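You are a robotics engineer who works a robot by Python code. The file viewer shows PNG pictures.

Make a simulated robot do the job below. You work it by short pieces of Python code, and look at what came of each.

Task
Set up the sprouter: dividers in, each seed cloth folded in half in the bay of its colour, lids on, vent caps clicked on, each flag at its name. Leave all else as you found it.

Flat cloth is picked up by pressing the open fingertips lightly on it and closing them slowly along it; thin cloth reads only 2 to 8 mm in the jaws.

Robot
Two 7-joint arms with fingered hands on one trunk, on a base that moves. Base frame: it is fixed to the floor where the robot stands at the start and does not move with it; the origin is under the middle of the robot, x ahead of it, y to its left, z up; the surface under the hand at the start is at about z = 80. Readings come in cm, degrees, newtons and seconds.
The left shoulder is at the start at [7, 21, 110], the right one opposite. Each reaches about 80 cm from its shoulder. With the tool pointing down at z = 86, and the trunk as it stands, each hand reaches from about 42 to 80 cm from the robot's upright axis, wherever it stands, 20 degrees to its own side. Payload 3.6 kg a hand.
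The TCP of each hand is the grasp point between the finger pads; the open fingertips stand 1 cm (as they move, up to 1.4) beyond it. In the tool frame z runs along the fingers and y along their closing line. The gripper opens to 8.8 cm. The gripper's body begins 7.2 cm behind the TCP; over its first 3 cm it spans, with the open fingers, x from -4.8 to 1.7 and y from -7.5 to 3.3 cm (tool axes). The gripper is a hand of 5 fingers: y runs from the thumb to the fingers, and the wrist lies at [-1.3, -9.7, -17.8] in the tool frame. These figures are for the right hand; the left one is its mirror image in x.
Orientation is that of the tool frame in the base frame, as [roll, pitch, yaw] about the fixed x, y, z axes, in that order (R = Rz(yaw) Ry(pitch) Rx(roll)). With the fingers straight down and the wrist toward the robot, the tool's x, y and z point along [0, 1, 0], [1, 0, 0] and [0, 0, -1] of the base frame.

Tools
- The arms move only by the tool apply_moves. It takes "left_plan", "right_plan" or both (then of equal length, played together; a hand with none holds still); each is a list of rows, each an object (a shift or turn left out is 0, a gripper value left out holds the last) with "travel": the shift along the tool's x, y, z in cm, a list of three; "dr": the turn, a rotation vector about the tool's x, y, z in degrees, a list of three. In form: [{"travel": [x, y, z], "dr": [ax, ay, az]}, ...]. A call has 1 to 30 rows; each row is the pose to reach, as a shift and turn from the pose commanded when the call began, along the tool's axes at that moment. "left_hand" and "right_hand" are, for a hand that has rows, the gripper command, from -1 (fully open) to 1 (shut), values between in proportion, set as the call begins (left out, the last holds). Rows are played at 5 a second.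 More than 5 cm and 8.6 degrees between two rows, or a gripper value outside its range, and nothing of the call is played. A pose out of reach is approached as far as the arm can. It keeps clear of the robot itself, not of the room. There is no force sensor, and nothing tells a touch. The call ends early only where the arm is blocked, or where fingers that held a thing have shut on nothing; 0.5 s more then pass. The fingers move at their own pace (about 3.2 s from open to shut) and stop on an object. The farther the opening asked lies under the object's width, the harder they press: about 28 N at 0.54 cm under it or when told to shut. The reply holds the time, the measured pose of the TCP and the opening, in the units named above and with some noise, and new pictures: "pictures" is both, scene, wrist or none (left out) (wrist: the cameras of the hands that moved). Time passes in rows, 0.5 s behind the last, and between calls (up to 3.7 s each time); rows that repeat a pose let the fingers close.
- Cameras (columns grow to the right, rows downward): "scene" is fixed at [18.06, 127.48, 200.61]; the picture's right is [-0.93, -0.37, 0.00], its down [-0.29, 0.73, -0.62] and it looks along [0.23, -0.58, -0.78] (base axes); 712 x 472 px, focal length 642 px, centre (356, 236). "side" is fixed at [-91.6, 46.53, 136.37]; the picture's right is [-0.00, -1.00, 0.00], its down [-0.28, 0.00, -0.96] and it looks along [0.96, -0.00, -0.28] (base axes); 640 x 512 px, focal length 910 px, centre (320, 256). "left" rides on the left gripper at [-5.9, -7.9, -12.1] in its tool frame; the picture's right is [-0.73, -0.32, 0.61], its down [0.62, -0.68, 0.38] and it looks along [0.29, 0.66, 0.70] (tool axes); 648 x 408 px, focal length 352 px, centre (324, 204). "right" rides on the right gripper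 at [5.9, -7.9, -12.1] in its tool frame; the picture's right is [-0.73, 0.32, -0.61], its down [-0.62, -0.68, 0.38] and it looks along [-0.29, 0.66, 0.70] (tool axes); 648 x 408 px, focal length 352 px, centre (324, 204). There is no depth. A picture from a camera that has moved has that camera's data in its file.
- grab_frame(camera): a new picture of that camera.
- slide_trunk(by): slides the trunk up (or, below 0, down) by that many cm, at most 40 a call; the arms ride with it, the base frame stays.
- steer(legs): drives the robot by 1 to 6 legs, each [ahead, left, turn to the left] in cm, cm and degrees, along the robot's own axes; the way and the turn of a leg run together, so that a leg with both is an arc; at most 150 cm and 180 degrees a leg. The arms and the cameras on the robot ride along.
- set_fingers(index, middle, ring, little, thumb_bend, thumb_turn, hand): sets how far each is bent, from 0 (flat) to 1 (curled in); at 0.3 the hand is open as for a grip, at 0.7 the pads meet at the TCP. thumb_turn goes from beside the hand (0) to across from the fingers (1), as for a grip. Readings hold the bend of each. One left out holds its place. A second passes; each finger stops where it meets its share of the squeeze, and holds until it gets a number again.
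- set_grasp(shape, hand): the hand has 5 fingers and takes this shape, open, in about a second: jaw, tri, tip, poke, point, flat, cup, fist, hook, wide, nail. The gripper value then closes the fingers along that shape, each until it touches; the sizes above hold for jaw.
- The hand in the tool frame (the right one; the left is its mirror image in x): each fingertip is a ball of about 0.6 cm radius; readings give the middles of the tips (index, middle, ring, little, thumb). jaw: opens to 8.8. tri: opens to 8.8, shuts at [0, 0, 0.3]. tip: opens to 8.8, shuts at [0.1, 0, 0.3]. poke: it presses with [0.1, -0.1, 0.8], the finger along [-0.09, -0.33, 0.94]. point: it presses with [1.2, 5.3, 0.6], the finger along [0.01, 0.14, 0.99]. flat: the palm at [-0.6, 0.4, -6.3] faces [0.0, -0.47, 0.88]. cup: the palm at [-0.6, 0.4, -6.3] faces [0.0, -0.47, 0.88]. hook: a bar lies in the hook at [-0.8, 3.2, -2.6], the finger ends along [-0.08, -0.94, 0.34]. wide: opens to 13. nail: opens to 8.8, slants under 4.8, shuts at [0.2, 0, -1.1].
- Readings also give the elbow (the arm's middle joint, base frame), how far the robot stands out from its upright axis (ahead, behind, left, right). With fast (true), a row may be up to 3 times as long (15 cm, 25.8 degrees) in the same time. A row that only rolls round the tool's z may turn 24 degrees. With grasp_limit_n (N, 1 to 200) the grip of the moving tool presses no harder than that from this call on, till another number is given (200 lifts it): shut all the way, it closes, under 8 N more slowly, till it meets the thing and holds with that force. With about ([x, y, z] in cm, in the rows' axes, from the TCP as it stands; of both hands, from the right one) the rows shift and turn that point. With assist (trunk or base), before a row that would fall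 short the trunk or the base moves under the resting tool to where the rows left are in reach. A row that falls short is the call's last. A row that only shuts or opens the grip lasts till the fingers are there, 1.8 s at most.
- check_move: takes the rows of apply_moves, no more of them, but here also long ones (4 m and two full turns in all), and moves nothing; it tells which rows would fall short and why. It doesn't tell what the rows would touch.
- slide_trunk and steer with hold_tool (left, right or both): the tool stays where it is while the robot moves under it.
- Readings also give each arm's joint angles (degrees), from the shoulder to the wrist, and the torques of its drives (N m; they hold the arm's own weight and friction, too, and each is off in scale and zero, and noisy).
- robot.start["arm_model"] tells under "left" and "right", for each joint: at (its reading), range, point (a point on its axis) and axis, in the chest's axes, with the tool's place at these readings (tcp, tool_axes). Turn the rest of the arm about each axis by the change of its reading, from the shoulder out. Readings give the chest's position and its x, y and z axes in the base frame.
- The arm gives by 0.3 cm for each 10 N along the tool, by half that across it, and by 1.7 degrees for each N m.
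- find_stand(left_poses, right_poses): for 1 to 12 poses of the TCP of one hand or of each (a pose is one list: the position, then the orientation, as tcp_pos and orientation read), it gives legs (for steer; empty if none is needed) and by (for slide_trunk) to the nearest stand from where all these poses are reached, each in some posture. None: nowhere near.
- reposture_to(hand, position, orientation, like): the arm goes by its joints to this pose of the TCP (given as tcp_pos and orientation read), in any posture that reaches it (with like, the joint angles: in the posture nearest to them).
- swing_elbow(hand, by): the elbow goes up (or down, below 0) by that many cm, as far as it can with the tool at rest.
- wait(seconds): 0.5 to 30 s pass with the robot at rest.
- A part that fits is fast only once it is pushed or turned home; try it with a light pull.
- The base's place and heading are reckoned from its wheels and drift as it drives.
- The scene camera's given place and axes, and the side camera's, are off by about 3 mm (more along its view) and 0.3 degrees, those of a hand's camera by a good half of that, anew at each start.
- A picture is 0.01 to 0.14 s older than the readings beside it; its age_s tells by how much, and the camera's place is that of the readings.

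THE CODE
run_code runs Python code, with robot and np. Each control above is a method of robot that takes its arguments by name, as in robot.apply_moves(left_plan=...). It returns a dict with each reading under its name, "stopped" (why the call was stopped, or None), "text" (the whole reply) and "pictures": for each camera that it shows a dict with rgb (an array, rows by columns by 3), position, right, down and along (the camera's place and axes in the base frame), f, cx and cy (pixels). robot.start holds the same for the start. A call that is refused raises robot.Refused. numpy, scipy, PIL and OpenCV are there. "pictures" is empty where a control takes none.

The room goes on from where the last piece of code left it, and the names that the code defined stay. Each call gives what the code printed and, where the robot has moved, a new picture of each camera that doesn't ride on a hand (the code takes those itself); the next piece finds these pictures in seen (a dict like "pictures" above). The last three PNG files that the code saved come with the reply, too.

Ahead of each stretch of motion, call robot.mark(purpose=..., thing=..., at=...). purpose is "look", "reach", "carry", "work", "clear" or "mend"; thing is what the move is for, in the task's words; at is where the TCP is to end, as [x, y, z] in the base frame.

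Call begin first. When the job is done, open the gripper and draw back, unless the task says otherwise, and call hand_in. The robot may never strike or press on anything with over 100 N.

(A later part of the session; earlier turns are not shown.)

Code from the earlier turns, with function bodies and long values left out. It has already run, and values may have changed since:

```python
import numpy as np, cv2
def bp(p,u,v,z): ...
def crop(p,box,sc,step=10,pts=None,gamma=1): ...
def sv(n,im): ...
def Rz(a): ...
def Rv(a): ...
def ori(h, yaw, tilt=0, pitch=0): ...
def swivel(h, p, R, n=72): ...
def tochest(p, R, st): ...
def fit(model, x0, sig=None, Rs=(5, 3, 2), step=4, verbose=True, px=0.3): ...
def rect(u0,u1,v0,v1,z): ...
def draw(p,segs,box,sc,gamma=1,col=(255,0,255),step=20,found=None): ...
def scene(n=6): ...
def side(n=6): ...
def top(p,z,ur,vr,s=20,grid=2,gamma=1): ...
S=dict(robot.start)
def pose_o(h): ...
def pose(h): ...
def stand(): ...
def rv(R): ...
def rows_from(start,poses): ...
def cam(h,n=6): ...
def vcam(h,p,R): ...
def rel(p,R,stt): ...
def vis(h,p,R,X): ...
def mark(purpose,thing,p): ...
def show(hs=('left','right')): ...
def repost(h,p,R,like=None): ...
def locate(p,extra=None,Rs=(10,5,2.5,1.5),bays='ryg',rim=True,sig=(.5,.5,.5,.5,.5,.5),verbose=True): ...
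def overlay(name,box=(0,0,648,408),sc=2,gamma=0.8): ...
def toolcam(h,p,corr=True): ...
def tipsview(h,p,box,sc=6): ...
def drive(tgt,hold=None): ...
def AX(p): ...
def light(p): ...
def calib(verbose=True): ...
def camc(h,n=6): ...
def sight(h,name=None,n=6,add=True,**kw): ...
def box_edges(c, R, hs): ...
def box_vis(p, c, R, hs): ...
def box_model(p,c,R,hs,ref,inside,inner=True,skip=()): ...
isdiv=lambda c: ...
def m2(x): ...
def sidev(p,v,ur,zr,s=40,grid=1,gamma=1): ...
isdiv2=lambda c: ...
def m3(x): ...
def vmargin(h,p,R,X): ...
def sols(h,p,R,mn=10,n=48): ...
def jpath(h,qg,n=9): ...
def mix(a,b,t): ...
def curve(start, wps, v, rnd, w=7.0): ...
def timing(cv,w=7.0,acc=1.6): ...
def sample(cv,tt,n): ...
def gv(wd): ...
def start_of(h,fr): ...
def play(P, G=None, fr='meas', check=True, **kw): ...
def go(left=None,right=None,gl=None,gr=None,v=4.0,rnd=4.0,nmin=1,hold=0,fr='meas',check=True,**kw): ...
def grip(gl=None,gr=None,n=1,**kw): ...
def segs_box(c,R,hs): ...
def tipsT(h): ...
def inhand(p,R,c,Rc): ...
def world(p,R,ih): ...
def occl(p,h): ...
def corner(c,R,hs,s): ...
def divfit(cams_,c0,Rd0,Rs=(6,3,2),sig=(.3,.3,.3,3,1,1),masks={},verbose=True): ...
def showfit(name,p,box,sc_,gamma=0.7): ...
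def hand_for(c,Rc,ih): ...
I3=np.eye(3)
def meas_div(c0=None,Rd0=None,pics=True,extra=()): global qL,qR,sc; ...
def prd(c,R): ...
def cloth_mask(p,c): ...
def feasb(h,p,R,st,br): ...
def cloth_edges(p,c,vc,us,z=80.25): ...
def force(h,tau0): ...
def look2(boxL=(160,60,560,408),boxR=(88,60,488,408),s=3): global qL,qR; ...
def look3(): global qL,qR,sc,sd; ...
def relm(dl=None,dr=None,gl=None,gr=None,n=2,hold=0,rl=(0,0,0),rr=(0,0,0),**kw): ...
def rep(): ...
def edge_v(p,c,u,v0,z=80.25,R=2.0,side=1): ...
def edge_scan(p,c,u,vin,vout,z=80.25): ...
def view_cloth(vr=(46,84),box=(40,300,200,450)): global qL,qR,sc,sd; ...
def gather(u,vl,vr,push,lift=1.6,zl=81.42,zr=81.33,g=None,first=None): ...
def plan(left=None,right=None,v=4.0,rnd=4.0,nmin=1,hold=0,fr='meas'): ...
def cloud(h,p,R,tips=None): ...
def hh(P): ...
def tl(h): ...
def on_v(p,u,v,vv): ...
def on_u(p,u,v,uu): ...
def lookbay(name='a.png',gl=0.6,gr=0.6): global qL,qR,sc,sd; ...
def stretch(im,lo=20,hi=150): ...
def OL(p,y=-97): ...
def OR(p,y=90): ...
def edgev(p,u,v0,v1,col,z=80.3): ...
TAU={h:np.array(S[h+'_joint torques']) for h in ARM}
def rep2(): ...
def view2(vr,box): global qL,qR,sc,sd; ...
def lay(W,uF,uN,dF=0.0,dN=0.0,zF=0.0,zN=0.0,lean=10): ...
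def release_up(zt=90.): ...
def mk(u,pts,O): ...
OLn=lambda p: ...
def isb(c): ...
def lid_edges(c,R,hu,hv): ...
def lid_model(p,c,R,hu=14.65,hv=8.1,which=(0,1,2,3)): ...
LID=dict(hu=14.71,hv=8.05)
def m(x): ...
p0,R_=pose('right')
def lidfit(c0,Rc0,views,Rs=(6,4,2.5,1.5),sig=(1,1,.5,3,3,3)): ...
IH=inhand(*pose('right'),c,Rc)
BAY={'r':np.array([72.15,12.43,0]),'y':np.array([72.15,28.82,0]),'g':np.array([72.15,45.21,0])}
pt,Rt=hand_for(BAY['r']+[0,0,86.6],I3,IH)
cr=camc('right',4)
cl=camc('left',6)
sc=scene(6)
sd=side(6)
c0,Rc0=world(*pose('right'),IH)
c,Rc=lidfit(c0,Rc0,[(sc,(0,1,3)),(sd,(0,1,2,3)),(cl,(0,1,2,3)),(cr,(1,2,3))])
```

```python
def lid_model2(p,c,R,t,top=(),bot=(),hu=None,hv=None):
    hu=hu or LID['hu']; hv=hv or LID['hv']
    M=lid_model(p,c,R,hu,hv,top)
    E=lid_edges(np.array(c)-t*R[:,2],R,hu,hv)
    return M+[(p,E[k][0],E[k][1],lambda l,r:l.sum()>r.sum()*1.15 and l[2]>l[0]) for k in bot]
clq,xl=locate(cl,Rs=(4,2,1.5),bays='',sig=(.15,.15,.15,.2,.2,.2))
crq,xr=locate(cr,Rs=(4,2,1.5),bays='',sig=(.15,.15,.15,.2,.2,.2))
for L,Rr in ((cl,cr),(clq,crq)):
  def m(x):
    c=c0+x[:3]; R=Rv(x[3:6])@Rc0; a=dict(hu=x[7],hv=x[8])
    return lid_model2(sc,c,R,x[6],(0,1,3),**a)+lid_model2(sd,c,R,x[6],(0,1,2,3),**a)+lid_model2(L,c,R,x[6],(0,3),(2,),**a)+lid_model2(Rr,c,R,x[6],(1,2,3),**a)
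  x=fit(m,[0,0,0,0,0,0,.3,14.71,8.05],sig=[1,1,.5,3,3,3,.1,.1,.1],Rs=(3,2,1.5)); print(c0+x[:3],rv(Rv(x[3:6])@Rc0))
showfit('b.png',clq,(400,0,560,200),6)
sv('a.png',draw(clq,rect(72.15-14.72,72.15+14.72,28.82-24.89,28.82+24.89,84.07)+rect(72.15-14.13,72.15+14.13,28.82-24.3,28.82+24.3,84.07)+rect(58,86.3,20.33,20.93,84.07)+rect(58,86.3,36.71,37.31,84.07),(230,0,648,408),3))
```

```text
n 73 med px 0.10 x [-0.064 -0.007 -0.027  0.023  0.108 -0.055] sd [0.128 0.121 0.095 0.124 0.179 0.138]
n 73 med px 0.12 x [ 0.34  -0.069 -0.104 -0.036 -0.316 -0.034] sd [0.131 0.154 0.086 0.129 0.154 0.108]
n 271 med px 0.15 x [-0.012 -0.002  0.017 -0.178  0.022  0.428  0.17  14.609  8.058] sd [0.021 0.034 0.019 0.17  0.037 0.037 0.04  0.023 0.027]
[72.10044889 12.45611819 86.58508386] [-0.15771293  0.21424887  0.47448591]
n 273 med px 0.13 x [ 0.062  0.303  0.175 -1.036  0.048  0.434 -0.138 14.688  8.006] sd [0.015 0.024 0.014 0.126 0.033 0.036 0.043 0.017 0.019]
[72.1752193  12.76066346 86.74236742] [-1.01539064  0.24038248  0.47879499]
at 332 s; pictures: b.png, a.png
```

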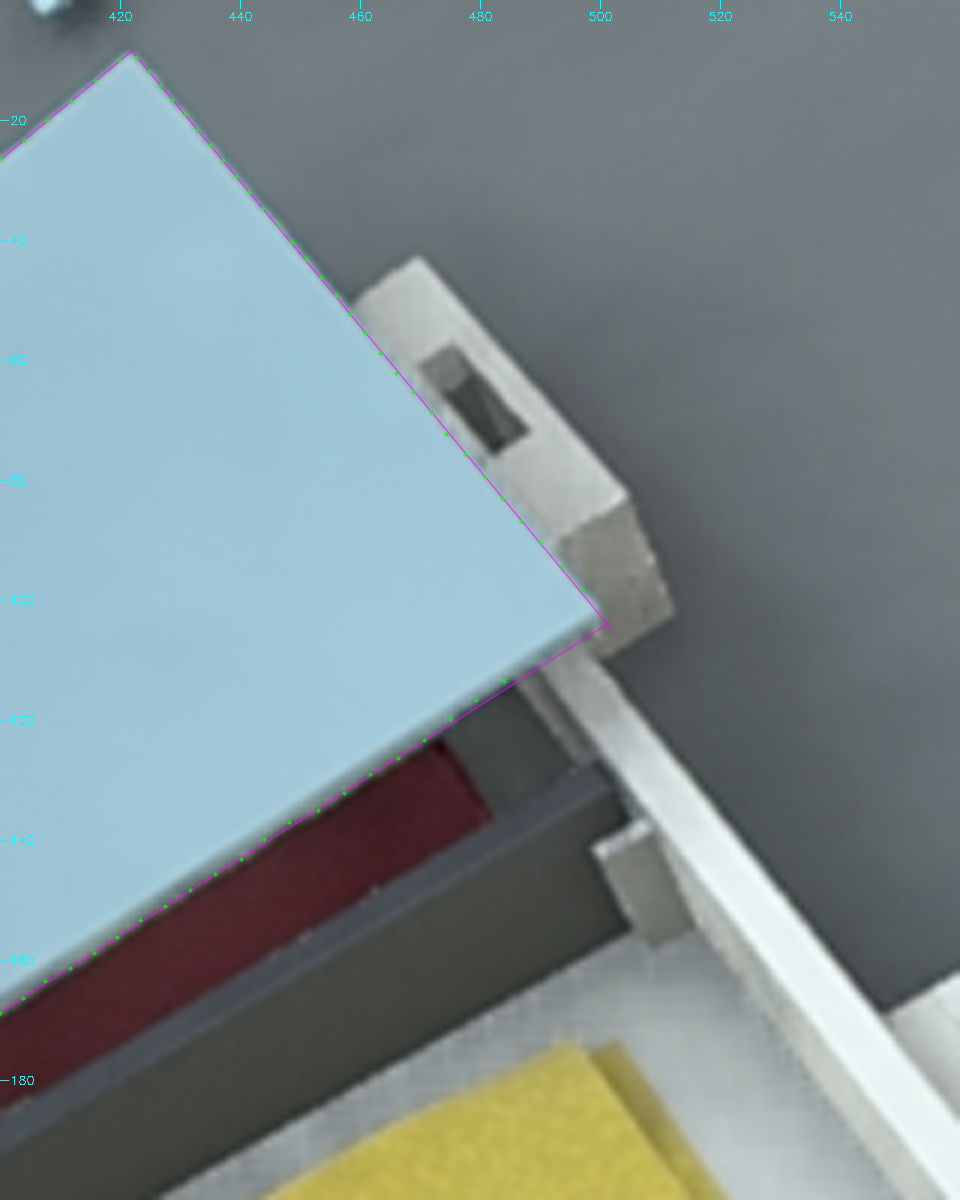

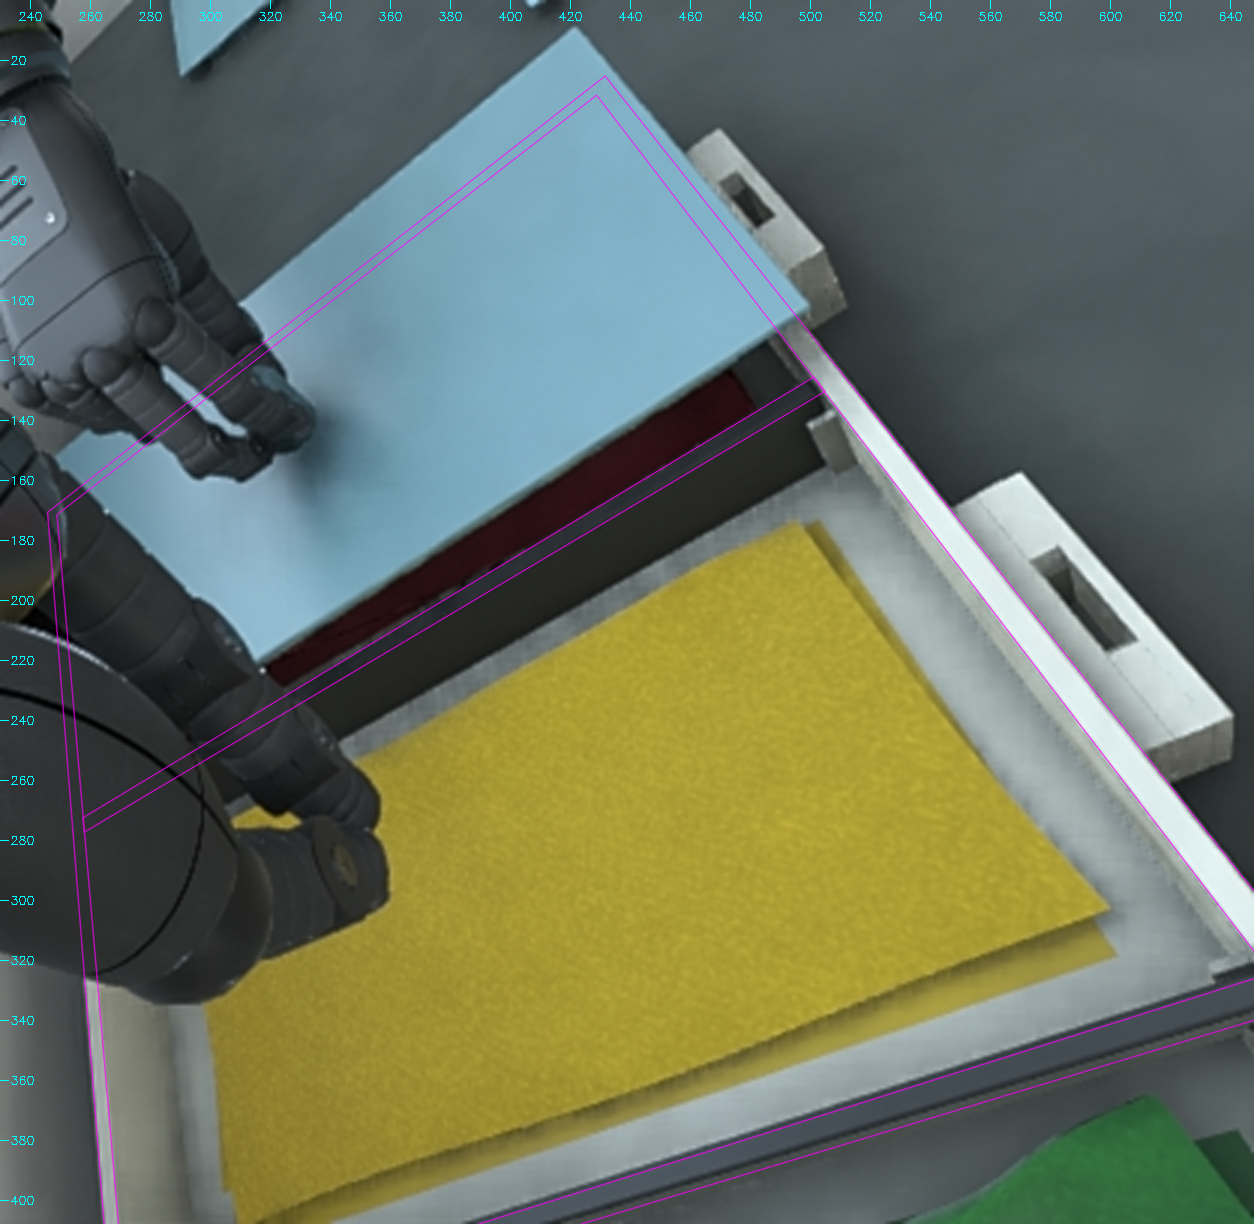

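```python
c=np.array([72.11,12.46,86.585]); Rc=Rv([-0.16,0.21,0.46])
IH=inhand(*pose('right'),c,Rc)
TAU['right']=np.array(S['right_joint torques'])
p1,Rt=hand_for(BAY['r']+[0,0,85.4],I3,IH); p2,_=hand_for(BAY['r']+[0,0,84.35],I3,IH)
mark('carry','lid',p2)
go(right=[(p1,Rt,0.7),(p2,Rt,0.35)],v=0.7,rnd=0.3)
show(('right',)); print(S['right_fingertips'],'F',force('right',TAU['right']),'cmd',p2)
cr=camc('right',4); cl=camc('left',6); sc=scene(6); sd=side(6)
c0,Rc0=world(*pose('right'),IH); print(c0,rv(Rc0))
def lidfit2(c0,Rc0,views,Rs=(3,2,1.5),sig=(1,1,.5,3,3,3),t=0.22):
    def m(x):
        c=c0+x[:3]; R=Rv(x[3:])@Rc0
        return sum([lid_model2(v[0],c,R,t,*v[1:]) for v in views],[])
    x=fit(m,np.zeros(6),sig=sig,Rs=Rs); c,R=c0+x[:3],Rv(x[3:])@Rc0
    print('lid',np.round(c,2),'rot',np.round(rv(R),2)); return c,R
LID['hu']=14.64
c,Rc=lidfit2(c0,Rc0,[(sc,(0,1,3)),(sd,(0,1,2,3)),(cl,(0,),(2,)),(cr,(1,2,3))])
sv('a.png',crop(sd,(380,220,540,345),8,20)); sv('b.png',crop(cl,(230,0,560,260),4,20))
```

```text
t 333.2 stopped None stand [ 21.79   9.55  -0.9  120.59]
right [72.03 12.36 85.99] y [0.117 0.993 0.014] z [-0.004  0.015 -1.   ] w 1.19 q [77.4, 21.9, -102.7, 82.9, 100.7, -37.2, -32.8] elb [ 57. -21. 114.]
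[[0.72, 1.04, 0.37], [-0.81, 1.28, 0.32], [-2.09, -0.41, -5.49], [-3.16, -0.48, -5.96], [-0.09, -1.35, 0.36]] F (array([-0.7, -1.5,  1.6]), array([-0.67, -0.95,  0.51, -0.4 , -0.02,  0.  , -0.05])) cmd [72.00965381 12.3785319  85.95046078]
[72.1732446  12.41081248 84.38601934] [-0.10644763 -0.19812338 -0.04143724]
n 245 med px 0.17 x [-0.042 -0.197  0.026  0.371  0.334  0.944] sd [0.021 0.006 0.005 0.039 0.03  0.046]
lid [72.13 12.21 84.41] rot [0.27 0.14 0.9 ]
at 333 s; pictures: scene, side, a.png, b.png
```

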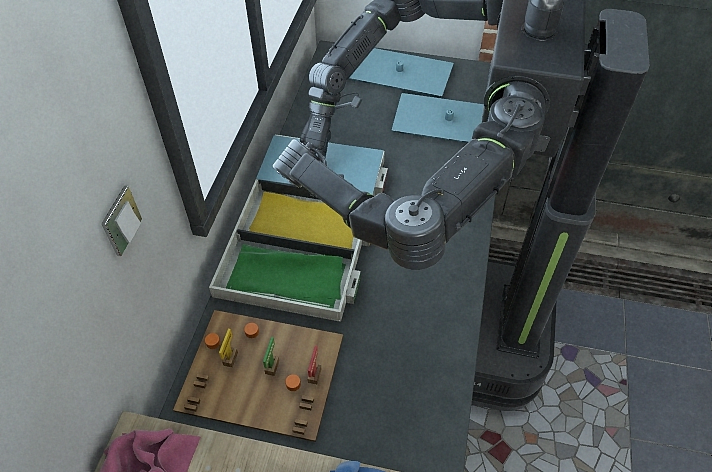

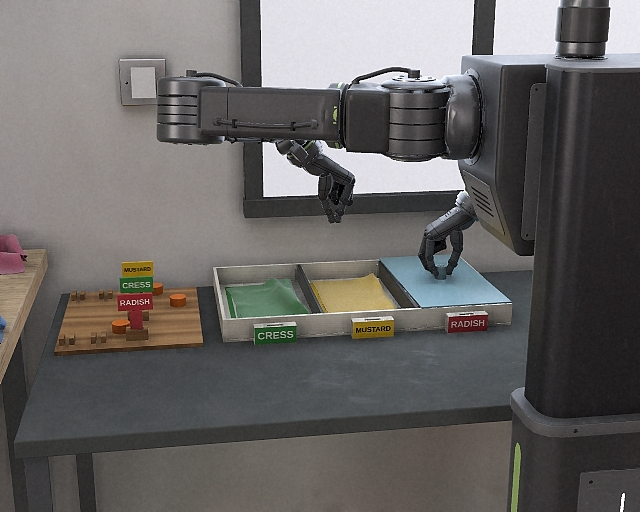

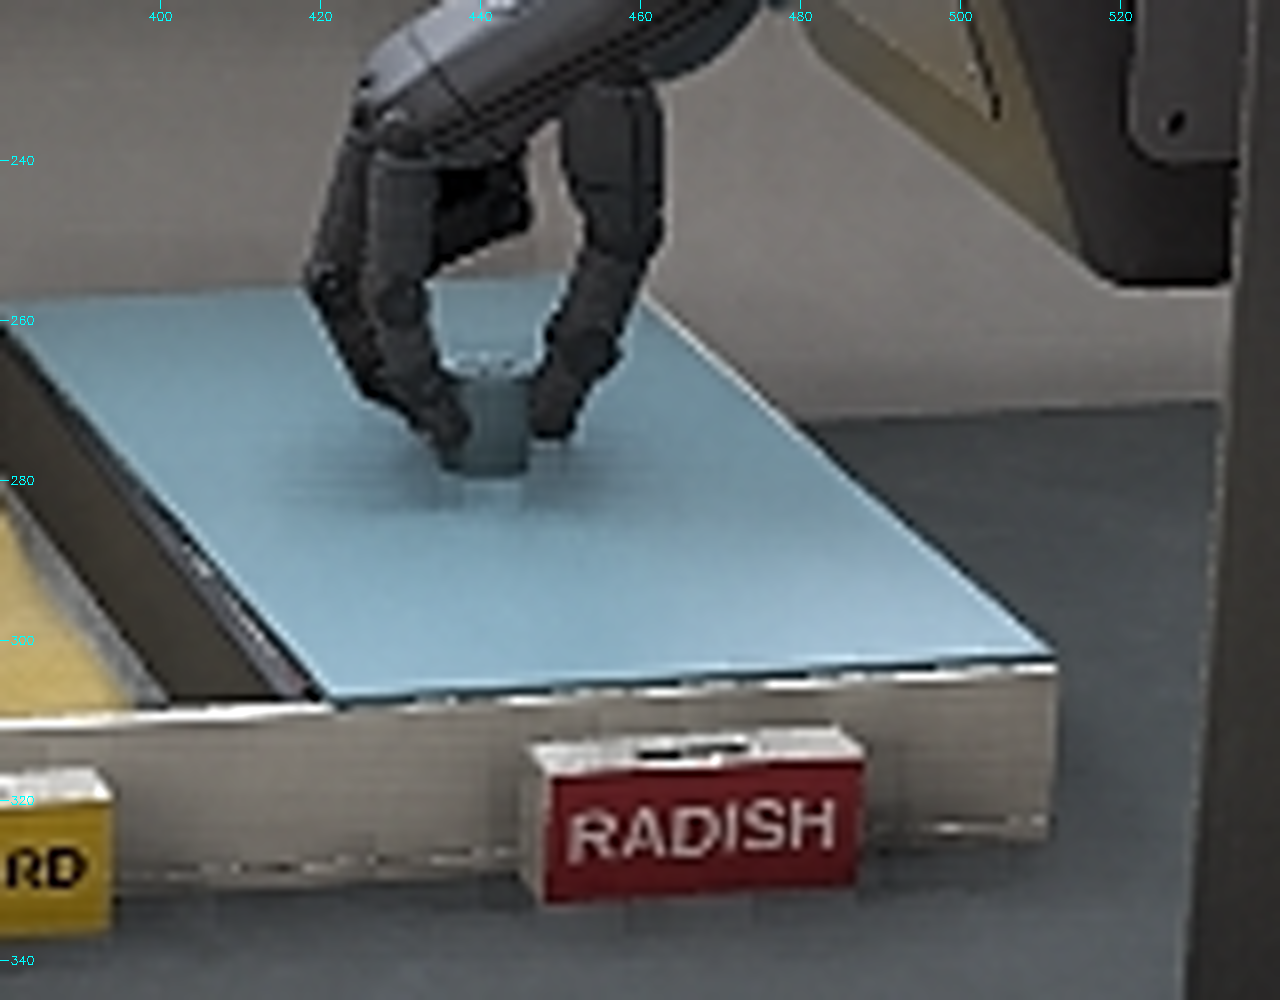

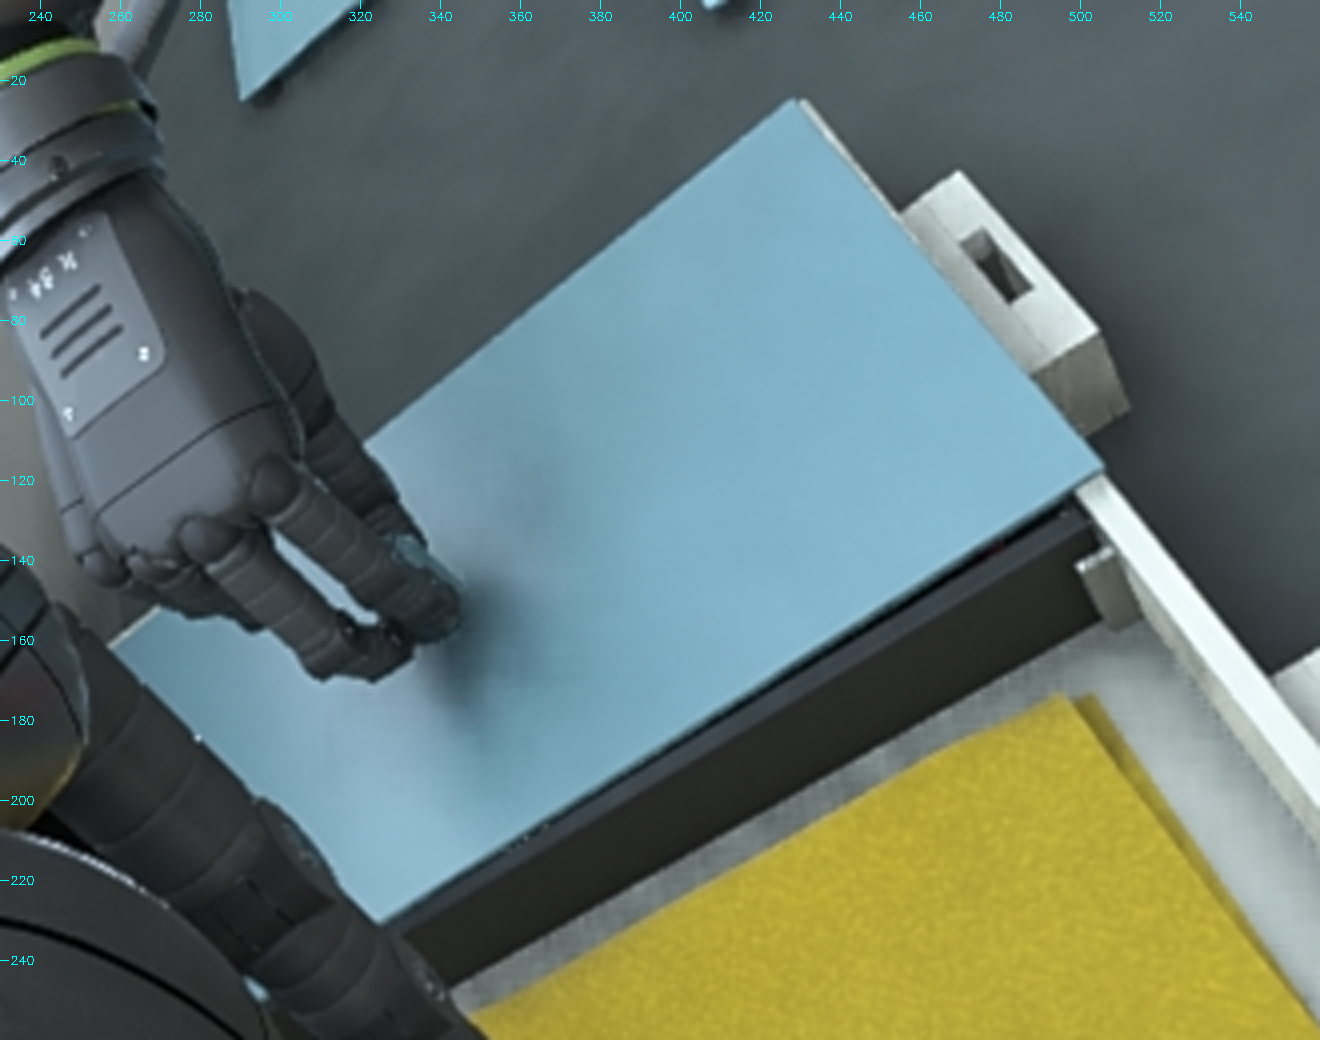

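```python
z=84.38
sv('a.png',top(cl,z,(55,89),(1,23),40,1,gamma=0.7))
for uv in [(505.3,116.3),(428.7,24.6),(325,229.6),(322,109.6)]: print(np.round(bp(cl,*uv,z),2))
c,Rc=lidfit2(c0,Rc0,[(sc,(0,1,3)),(sd,(0,1,2,3)),(cl,(0,2,3)),(cr,(1,2,3))],Rs=(2,1.5,1))
showfit('b.png',cl,(400,0,560,200),6); showfit('c.png',cr,(0,0,648,408),2)
```

```text
[57.45 20.   84.38]
[57.7   3.99 84.38]
[76.24 20.31 84.38]
[72.69  4.13 84.38]
n 281 med px 0.19 x [ 0.068 -0.088 -0.005 -0.134  0.428  1.007] sd [0.005 0.007 0.005 0.042 0.027 0.04 ]
lid [72.24 12.32 84.38] rot [-0.24  0.23  0.97]
at 333 s; pictures: a.png, b.png, c.png
```

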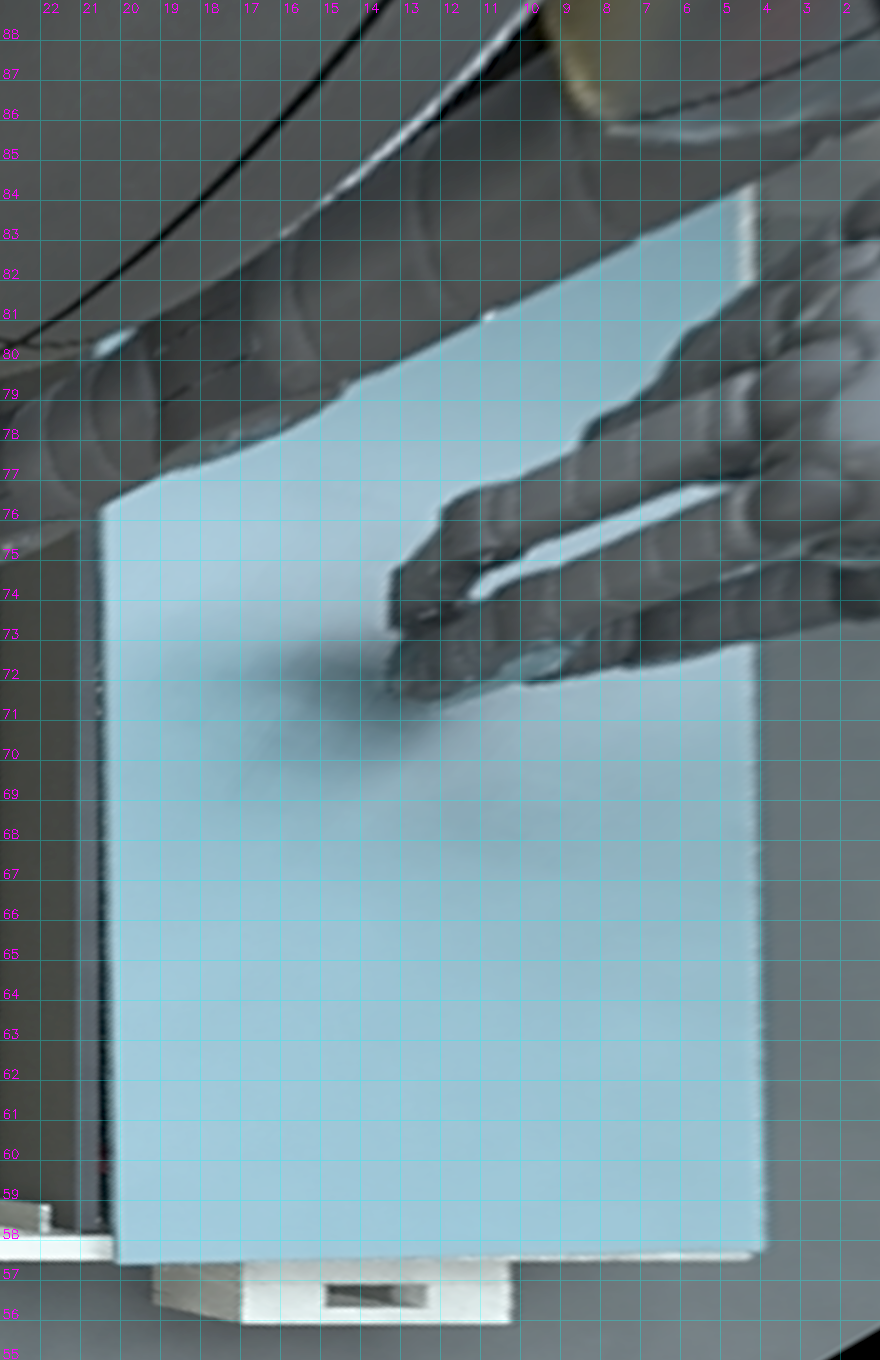

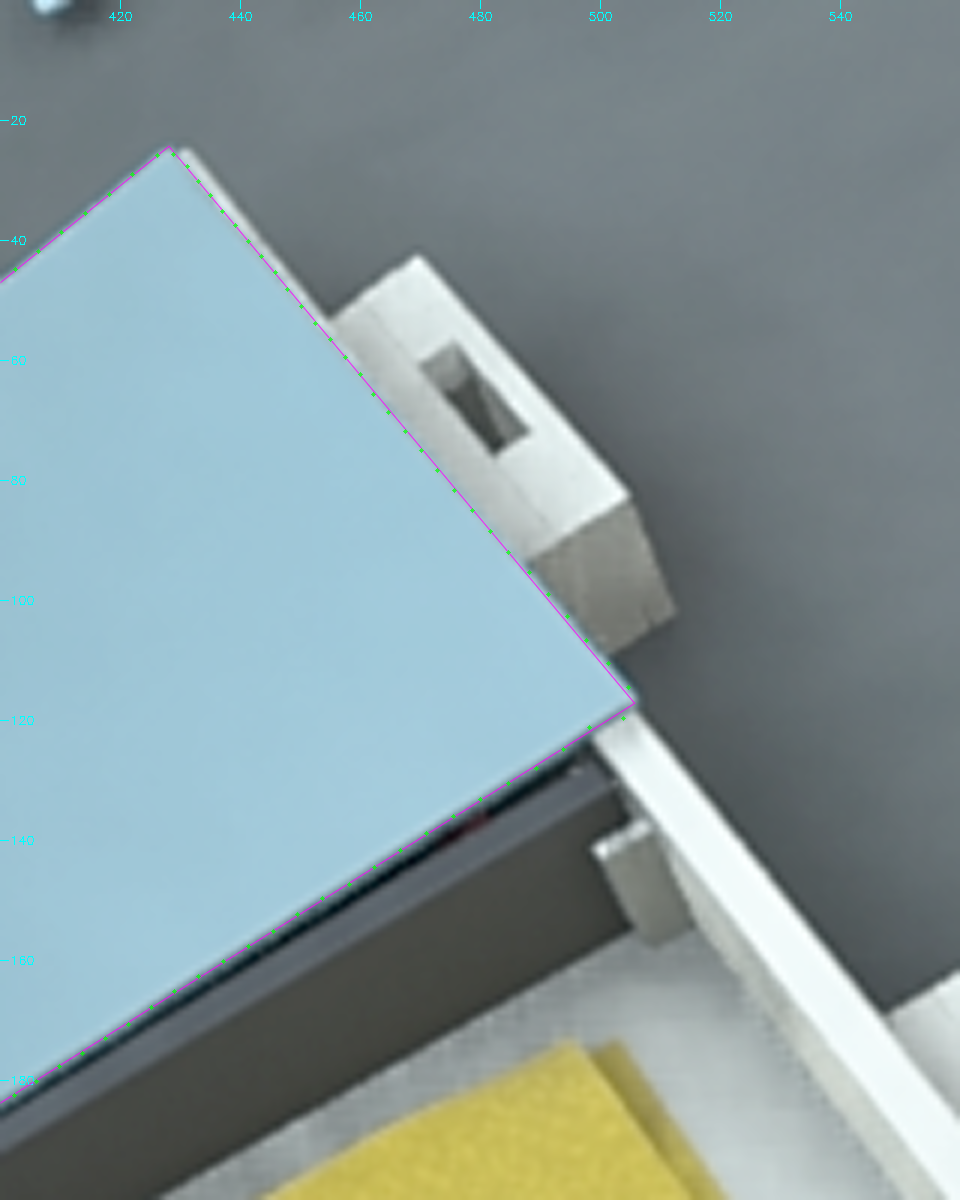

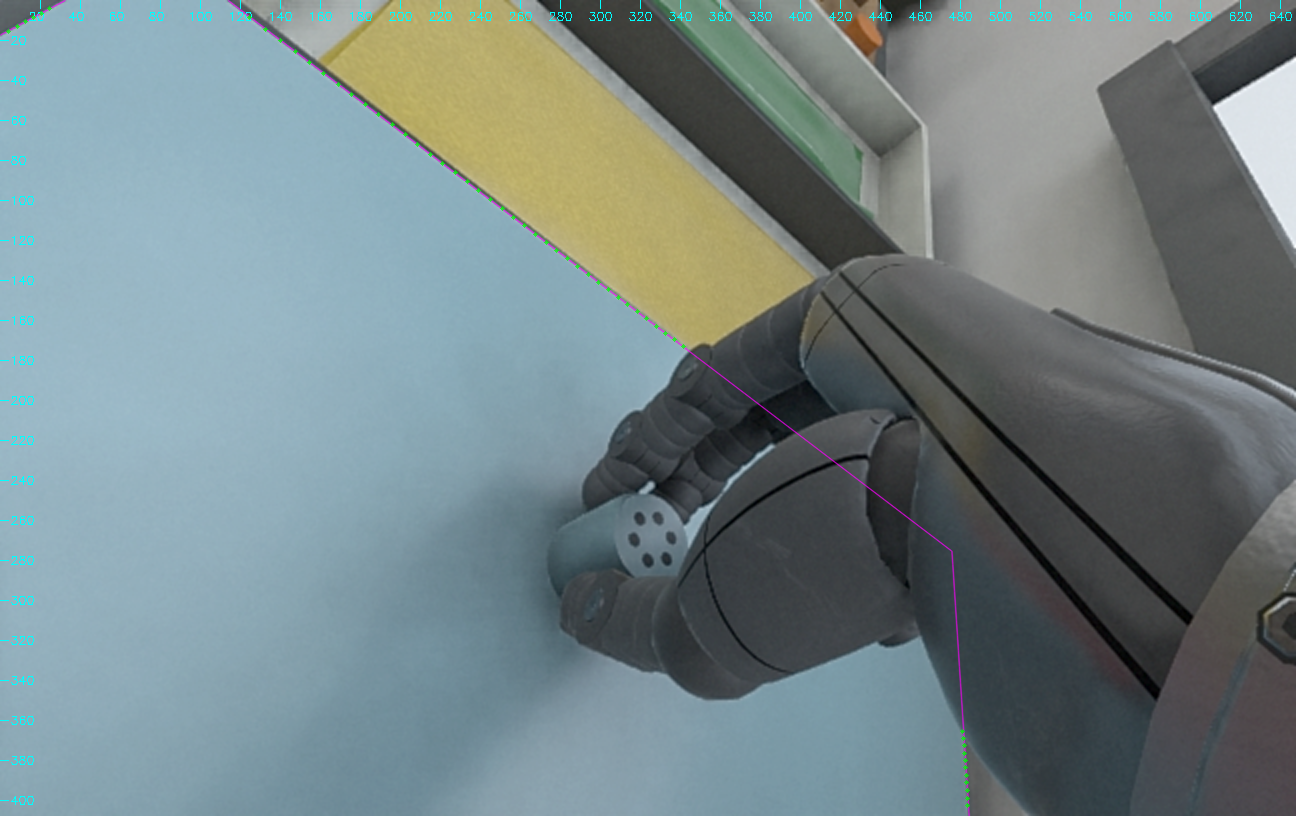

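```python
IH=inhand(*pose('right'),np.array([72.22,12.29,84.38]),Rz(0.97))
p1,Rt=hand_for(BAY['r']+[0,0,84.45],I3,IH); p2,_=hand_for(BAY['r']+[0,0,84.08],I3,IH)
mark('work','lid',p2)
play({'right':[(p1,Rt),(p1,Rt),((p1+p2)/2,Rt),(p2,Rt)]})
show(('right',)); print(S['right_fingertips'],'F',force('right',TAU['right'])[0],'cmd',p2)
cr=camc('right',4); cl=camc('left',6); sc=scene(6); sd=side(6)
c,Rc=lidfit2(BAY['r']+[0,0,84.38],I3,[(sc,(0,1,3)),(sd,(0,1,2,3)),(cl,(0,2,3)),(cr,(1,2,3))],Rs=(3,2,1.5,1))
sv('a.png',top(cl,84.38,(55,89),(1,23),30,1,gamma=0.7)); sv('b.png',crop(sd,(380,220,540,345),8,20))
```

```text
t 334.3 stopped None stand [ 21.79   9.55  -0.9  120.6 ]
right [71.95 12.47 85.93] y [0.136 0.991 0.014] z [-0.004  0.015 -1.   ] w 1.19 q [77.5, 21.9, -103.2, 83.3, 99.5, -36.4, -30.6] elb [ 57. -21. 114.]
[[0.72, 1.04, 0.37], [-0.81, 1.28, 0.32], [-2.09, -0.41, -5.49], [-3.16, -0.48, -5.96], [-0.09, -1.35, 0.36]] F [-0.3 -0.9  5. ] cmd [71.95858236 12.50567229 85.68607795]
n 258 med px 0.15 x [-0.01  -0.025  0.023 -0.475 -0.135  0.582] sd [0.006 0.006 0.006 0.037 0.037 0.044]
lid [72.14 12.41 84.4 ] rot [-0.47 -0.14  0.58]
at 334 s; pictures: scene, side, a.png, b.png
```

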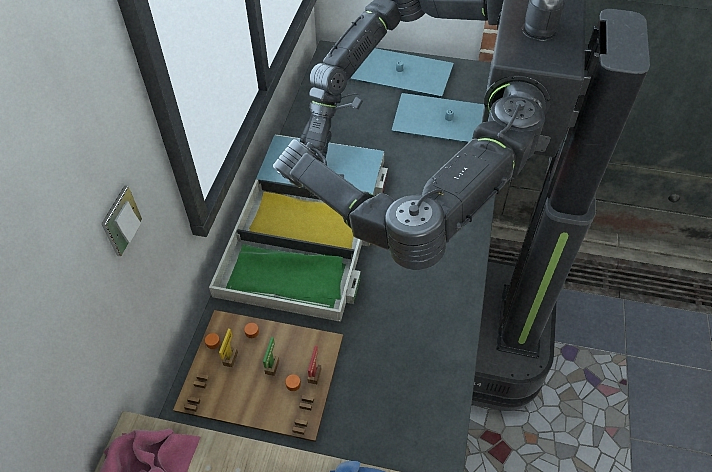

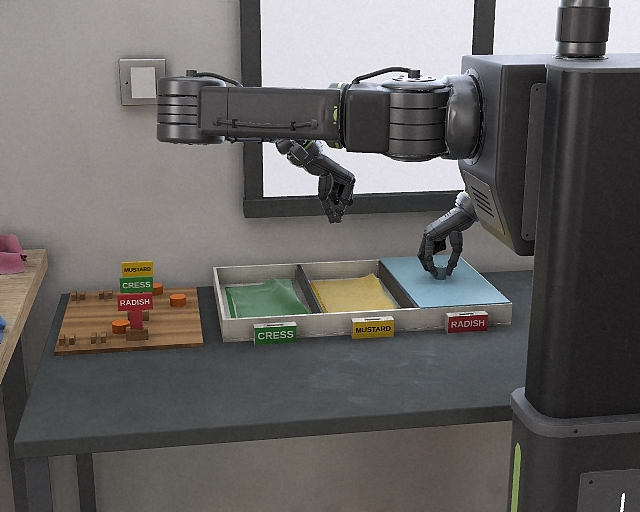

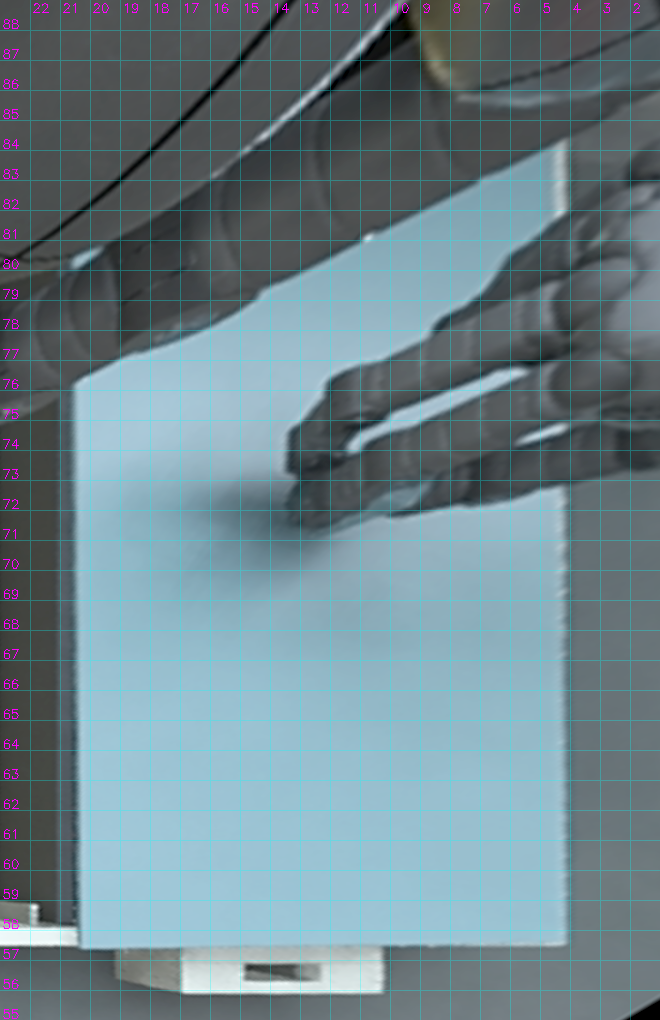

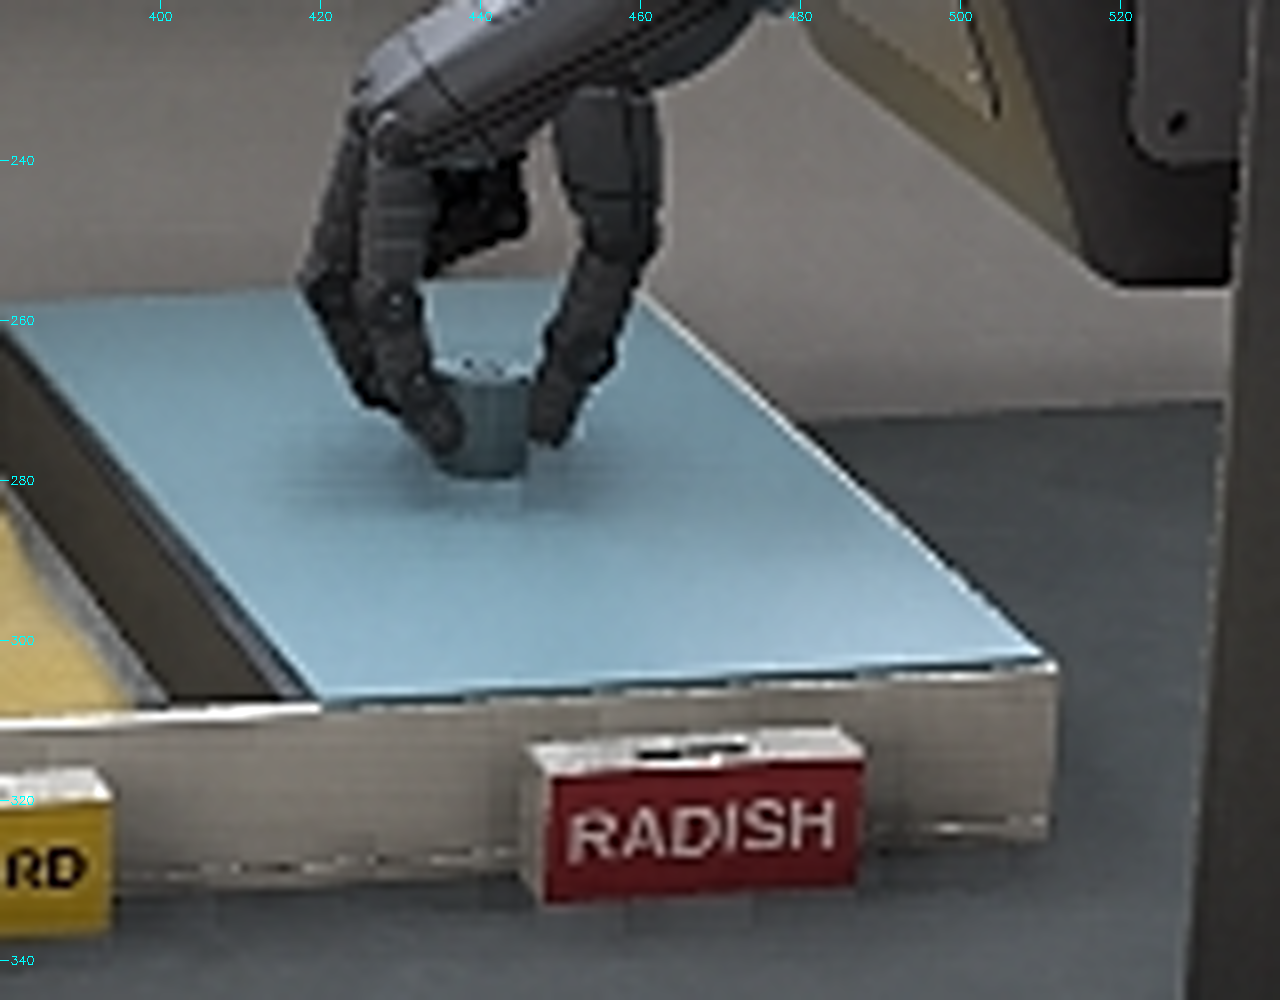

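```python
print({h:[ (j['range']) for j in robot.start['arm_model'][h]['joints']] if 'joints' in robot.start['arm_model'][h] else robot.start['arm_model'][h] for h in ('right',)})
def feasl(h,p,R,st,br=None):
    pc,Rc=tochest(np.array(p,float),R,st); out,D=swivel(h,pc,Rc,48)
    out=[o for o in out if o[1][1]<90 and (br is None or np.sign(o[1][5])==br) and o[1][2]<0 and o[0]>3]
    if not out: return 'D %.0f none'%D
    E=np.array([Rz(st[2])@o[2]+[st[0],st[1],st[3]] for o in out]); k=int(np.argmax([o[0] for o in out]))
    return 'D %.0f n %d m %.0f q %s e %s  ev[%.0f %.0f] ez[%.0f %.0f]'%(D,len(out),out[k][0],np.round(out[k][1]).astype(int),np.round(E[k]).astype(int),E[:,1].min(),E[:,1].max(),E[:,2].min(),E[:,2].max())
for st in [(0,2,0,120.6),(4,4,0,120.6),(8,6,0,120.6),(6,6,-10,120.6)]:
    print(st)
    for y in (20,35,50,65): print(' R',y,feasl('right',(60.1,-34,82.65),ori('right',y),st,-1))
    for y in (-60,-80,-100): print(' L',y,feasl('left',(42.9,-15.5,82.65),ori('left',y),st,1))
for st in [(18,33,0,120.6),(18,42,0,120.6)]:
    print(st)
    for y in (25,40,55,70): print(' R',y,feasl('right',(72.1,28.8,86),ori('right',y),st,-1))
    for y in (-60,-80,-100): print(' L',y,feasl('left',(72.1,45.2,86),ori('left',y),st,1))
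```

```text
{'right': {'at': [132.14, 7.44, -112.54, 89.61, -84.36, 68.2, -99.84], 'range': [[-66.0, 170.0], [-23.0, 147.0], [-147.0, 147.0], [2.0, 144.0], [-164.0, 164.0], [-81.0, 81.0], [-172.0, 172.0]], 'point': [[6.8, -14.43, 0.0], [6.8, -21.22, -0.01], [13.56, -22.43, 6.12], [30.33, -22.56, 19.84], [35.73, -14.43, 19.95], [42.69, 3.69, 16.05], [46.01, 3.71, 11.66]], 'axis': [[0.0, -1.0, -0.0018], [0.6723, 0.0013, -0.7403], [0.7341, -0.1306, 0.6664], [-0.5842, 0.3788, 0.7178], [0.3513, 0.9153, -0.1972], [-0.7856, 0.1735, -0.5939], [0.6034, 0.0023, -0.7974]], 'slides': [False, False, False, False, False, False, False], 'tcp': [52.41, 5.01, -1.71], 'tool_axes': [[0.0007, 1.0, 0.0035], [1.0, -0.0007, 0.002], [0.002, 0.0035, -1.0]]}}
(0, 2, 0, 120.6)
 R 20 D 53 n 15 m 51 q [ 64  55 -88  69  88 -30  -9] e [ 25 -43 112]  ev[-43 -34] ez[99 120]
 R 35 D 55 n 15 m 45 q [ 67  52 -90  60 114 -36 -44] e [ 26 -42 112]  ev[-42 -33] ez[100 118]
 R 50 D 57 n 14 m 34 q [ 69  47 -93  48 130 -47 -71] e [ 28 -40 112]  ev[-40 -34] ez[102 115]
 R 65 D 59 n 11 m 18 q [ 70  38 -96  29 139 -63 -93] e [ 31 -36 111]  ev[-36 -34] ez[107 112]
 L -60 D 48 n 13 m 26 q [  64    3  -97   85 -136   47 -145] e [ 34  22 107]  ev[13 22] ez[99 122]
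 L -80 D 50 n 8 m 13 q [  39   -2  -60   79 -135   65  159] e [27 19 98]  ev[13 21] ez[95 122]
 L -100 D 53 n 17 m 23 q [ 62   0 -89  69 -94  50 141] e [ 34  20 106]  ev[13 20] ez[98 120]
(4, 4, 0, 120.6)
 R 20 D 50 n 13 m 52 q [ 61  63 -87  78  85 -29  -6] e [ 25 -43 113]  ev[-43 -35] ez[99 120]
 R 35 D 52 n 13 m 48 q [ 64  61 -90  71 112 -33 -42] e [ 27 -43 113]  ev[-43 -34] ez[99 118]
 R 50 D 55 n 13 m 36 q [ 67  57 -92  61 128 -44 -69] e [ 28 -41 113]  ev[-41 -35] ez[101 117]
 R 65 D 57 n 10 m 24 q [ 69  51 -95  49 135 -57 -88] e [ 31 -39 112]  ev[-39 -36] ez[105 115]
 L -60 D 47 n 14 m 23 q [  67    0 -103   89 -140   49 -133] e [ 39  22 108]  ev[13 22] ez[97 122]
 L -80 D 48 n 13 m 18 q [  82   -5 -119   84 -113   26 -154] e [ 41  20 115]  ev[14 22] ez[94 122]
 L -100 D 51 n 16 m 22 q [  55   -1  -84   75 -107   54  149] e [ 36  21 103]  ev[14 21] ez[97 121]
(8, 6, 0, 120.6)
 R 20 D 48 n 11 m 54 q [ 56  71 -84  86  84 -27  -6] e [ 26 -43 114]  ev[-43 -36] ez[100 120]
 R 35 D 50 n 12 m 49 q [ 61  69 -88  79 112 -32 -43] e [ 27 -43 114]  ev[-43 -35] ez[99 119]
 R 50 D 52 n 12 m 37 q [ 64  65 -92  70 127 -42 -69] e [ 29 -42 114]  ev[-42 -36] ez[101 118]
 R 65 D 55 n 9 m 27 q [ 67  60 -94  60 134 -54 -88] e [ 31 -40 113]  ev[-40 -38] ez[105 116]
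 L -60 D 46 n 13 m 19 q [  64   -4 -104   92 -145   54 -128] e [ 42  22 107]  ev[15 23] ez[96 120]
 L -80 D 47 n 12 m 19 q [  71   -4 -108   87 -126   39 -153] e [ 43  22 110]  ev[16 23] ez[94 120]
 L -100 D 50 n 15 m 18 q [  48   -4  -79   80 -119   60  154] e [ 38  22 101]  ev[16 22] ez[96 119]
(6, 6, -10, 120.6)
 R 20 D 52 n 16 m 50 q [ 70  51 -97  71  94 -29 -15] e [ 25 -41 113]  ev[-41 -29] ez[97 119]
 R 35 D 54 n 15 m 45 q [ 71  48 -98  63 119 -35 -50] e [ 26 -40 113]  ev[-40 -31] ez[99 117]
 R 50 D 56 n 12 m 31 q [ 68  43 -90  51 125 -50 -72] e [ 28 -39 111]  ev[-39 -33] ez[103 115]
 R 65 D 59 n 10 m 18 q [  72   35 -100   34  140  -63  -94] e [ 31 -35 112]  ev[-35 -34] ez[107 113]
 L -60 D 44 n 14 m 19 q [  84    0 -122   97 -145   43 -100] e [ 46  18 116]  ev[11 23] ez[96 124]
 L -80 D 45 n 13 m 29 q [  75    7 -111   93 -130   36 -143] e [ 46  21 112]  ev[14 23] ez[93 122]
 L -100 D 48 n 12 m 16 q [  41    5  -67   86 -125   65  154] e [37 22 98]  ev[12 23] ez[95 123]
(18, 33, 0, 120.6)
 R 25 D 44 n 15 m 35 q [  83   29 -112   97   42  -45   69] e [ 53   0 116]  ev[-2 7] ez[95 125]
 R 40 D 45 n 16 m 42 q [  78   32 -104   94   53  -39   40] e [ 52  -2 114]  ev[-2 8] ez[95 125]
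 R 55 D 47 n 16 m 43 q [ 73  33 -96  89  71 -38   7] e [ 51  -2 112]  ev[-2 8] ez[96 125]
 R 70 D 49 n 14 m 42 q [  79   30 -105   83   99  -34  -25] e [ 52  -1 115]  ev[-2 6] ez[98 122]
 L -60 D 47 n 13 m 18 q [  94   37 -129   89  -65   19  153] e [ 51  70 121]  ev[66 73] ez[98 123]
 L -80 D 50 n 13 m 37 q [  82   38 -110   79  -57   40  120] e [ 50  71 116]  ev[66 71] ez[101 123]
 L -100 D 53 n 10 m 28 q [  86   31 -117   68  -39   53   92] e [ 52  67 117]  ev[64 68] ez[107 121]
(18, 42, 0, 120.6)
 R 25 D 43 n 15 m 37 q [  82   43 -110  101   45  -40   57] e [ 49   2 116]  ev[1 12] ez[95 125]
 R 40 D 44 n 14 m 45 q [  75   45 -100   97   61  -36   25] e [ 47   1 114]  ev[1 11] ez[95 123]
 R 55 D 46 n 13 m 46 q [  76   45 -101   91   85  -33   -9] e [ 48   1 114]  ev[1 9] ez[98 123]
 R 70 D 48 n 12 m 43 q [  77   42 -101   85  106  -38  -41] e [ 49   2 114]  ev[2 7] ez[100 122]
 L -60 D 47 n 6 m 11 q [  41   22  -47   87 -125   67  161] e [ 46  72 100]  ev[69 75] ez[97 124]
 L -80 D 50 n 14 m 37 q [  79   28 -104   77  -69   39  135] e [ 53  74 114]  ev[69 75] ez[100 123]
 L -100 D 54 n 12 m 31 q [  82   21 -110   65  -47   50  103] e [ 54  71 116]  ev[67 72] ez[104 121]
at 334 s; pictures: none, as the robot has not moved
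```

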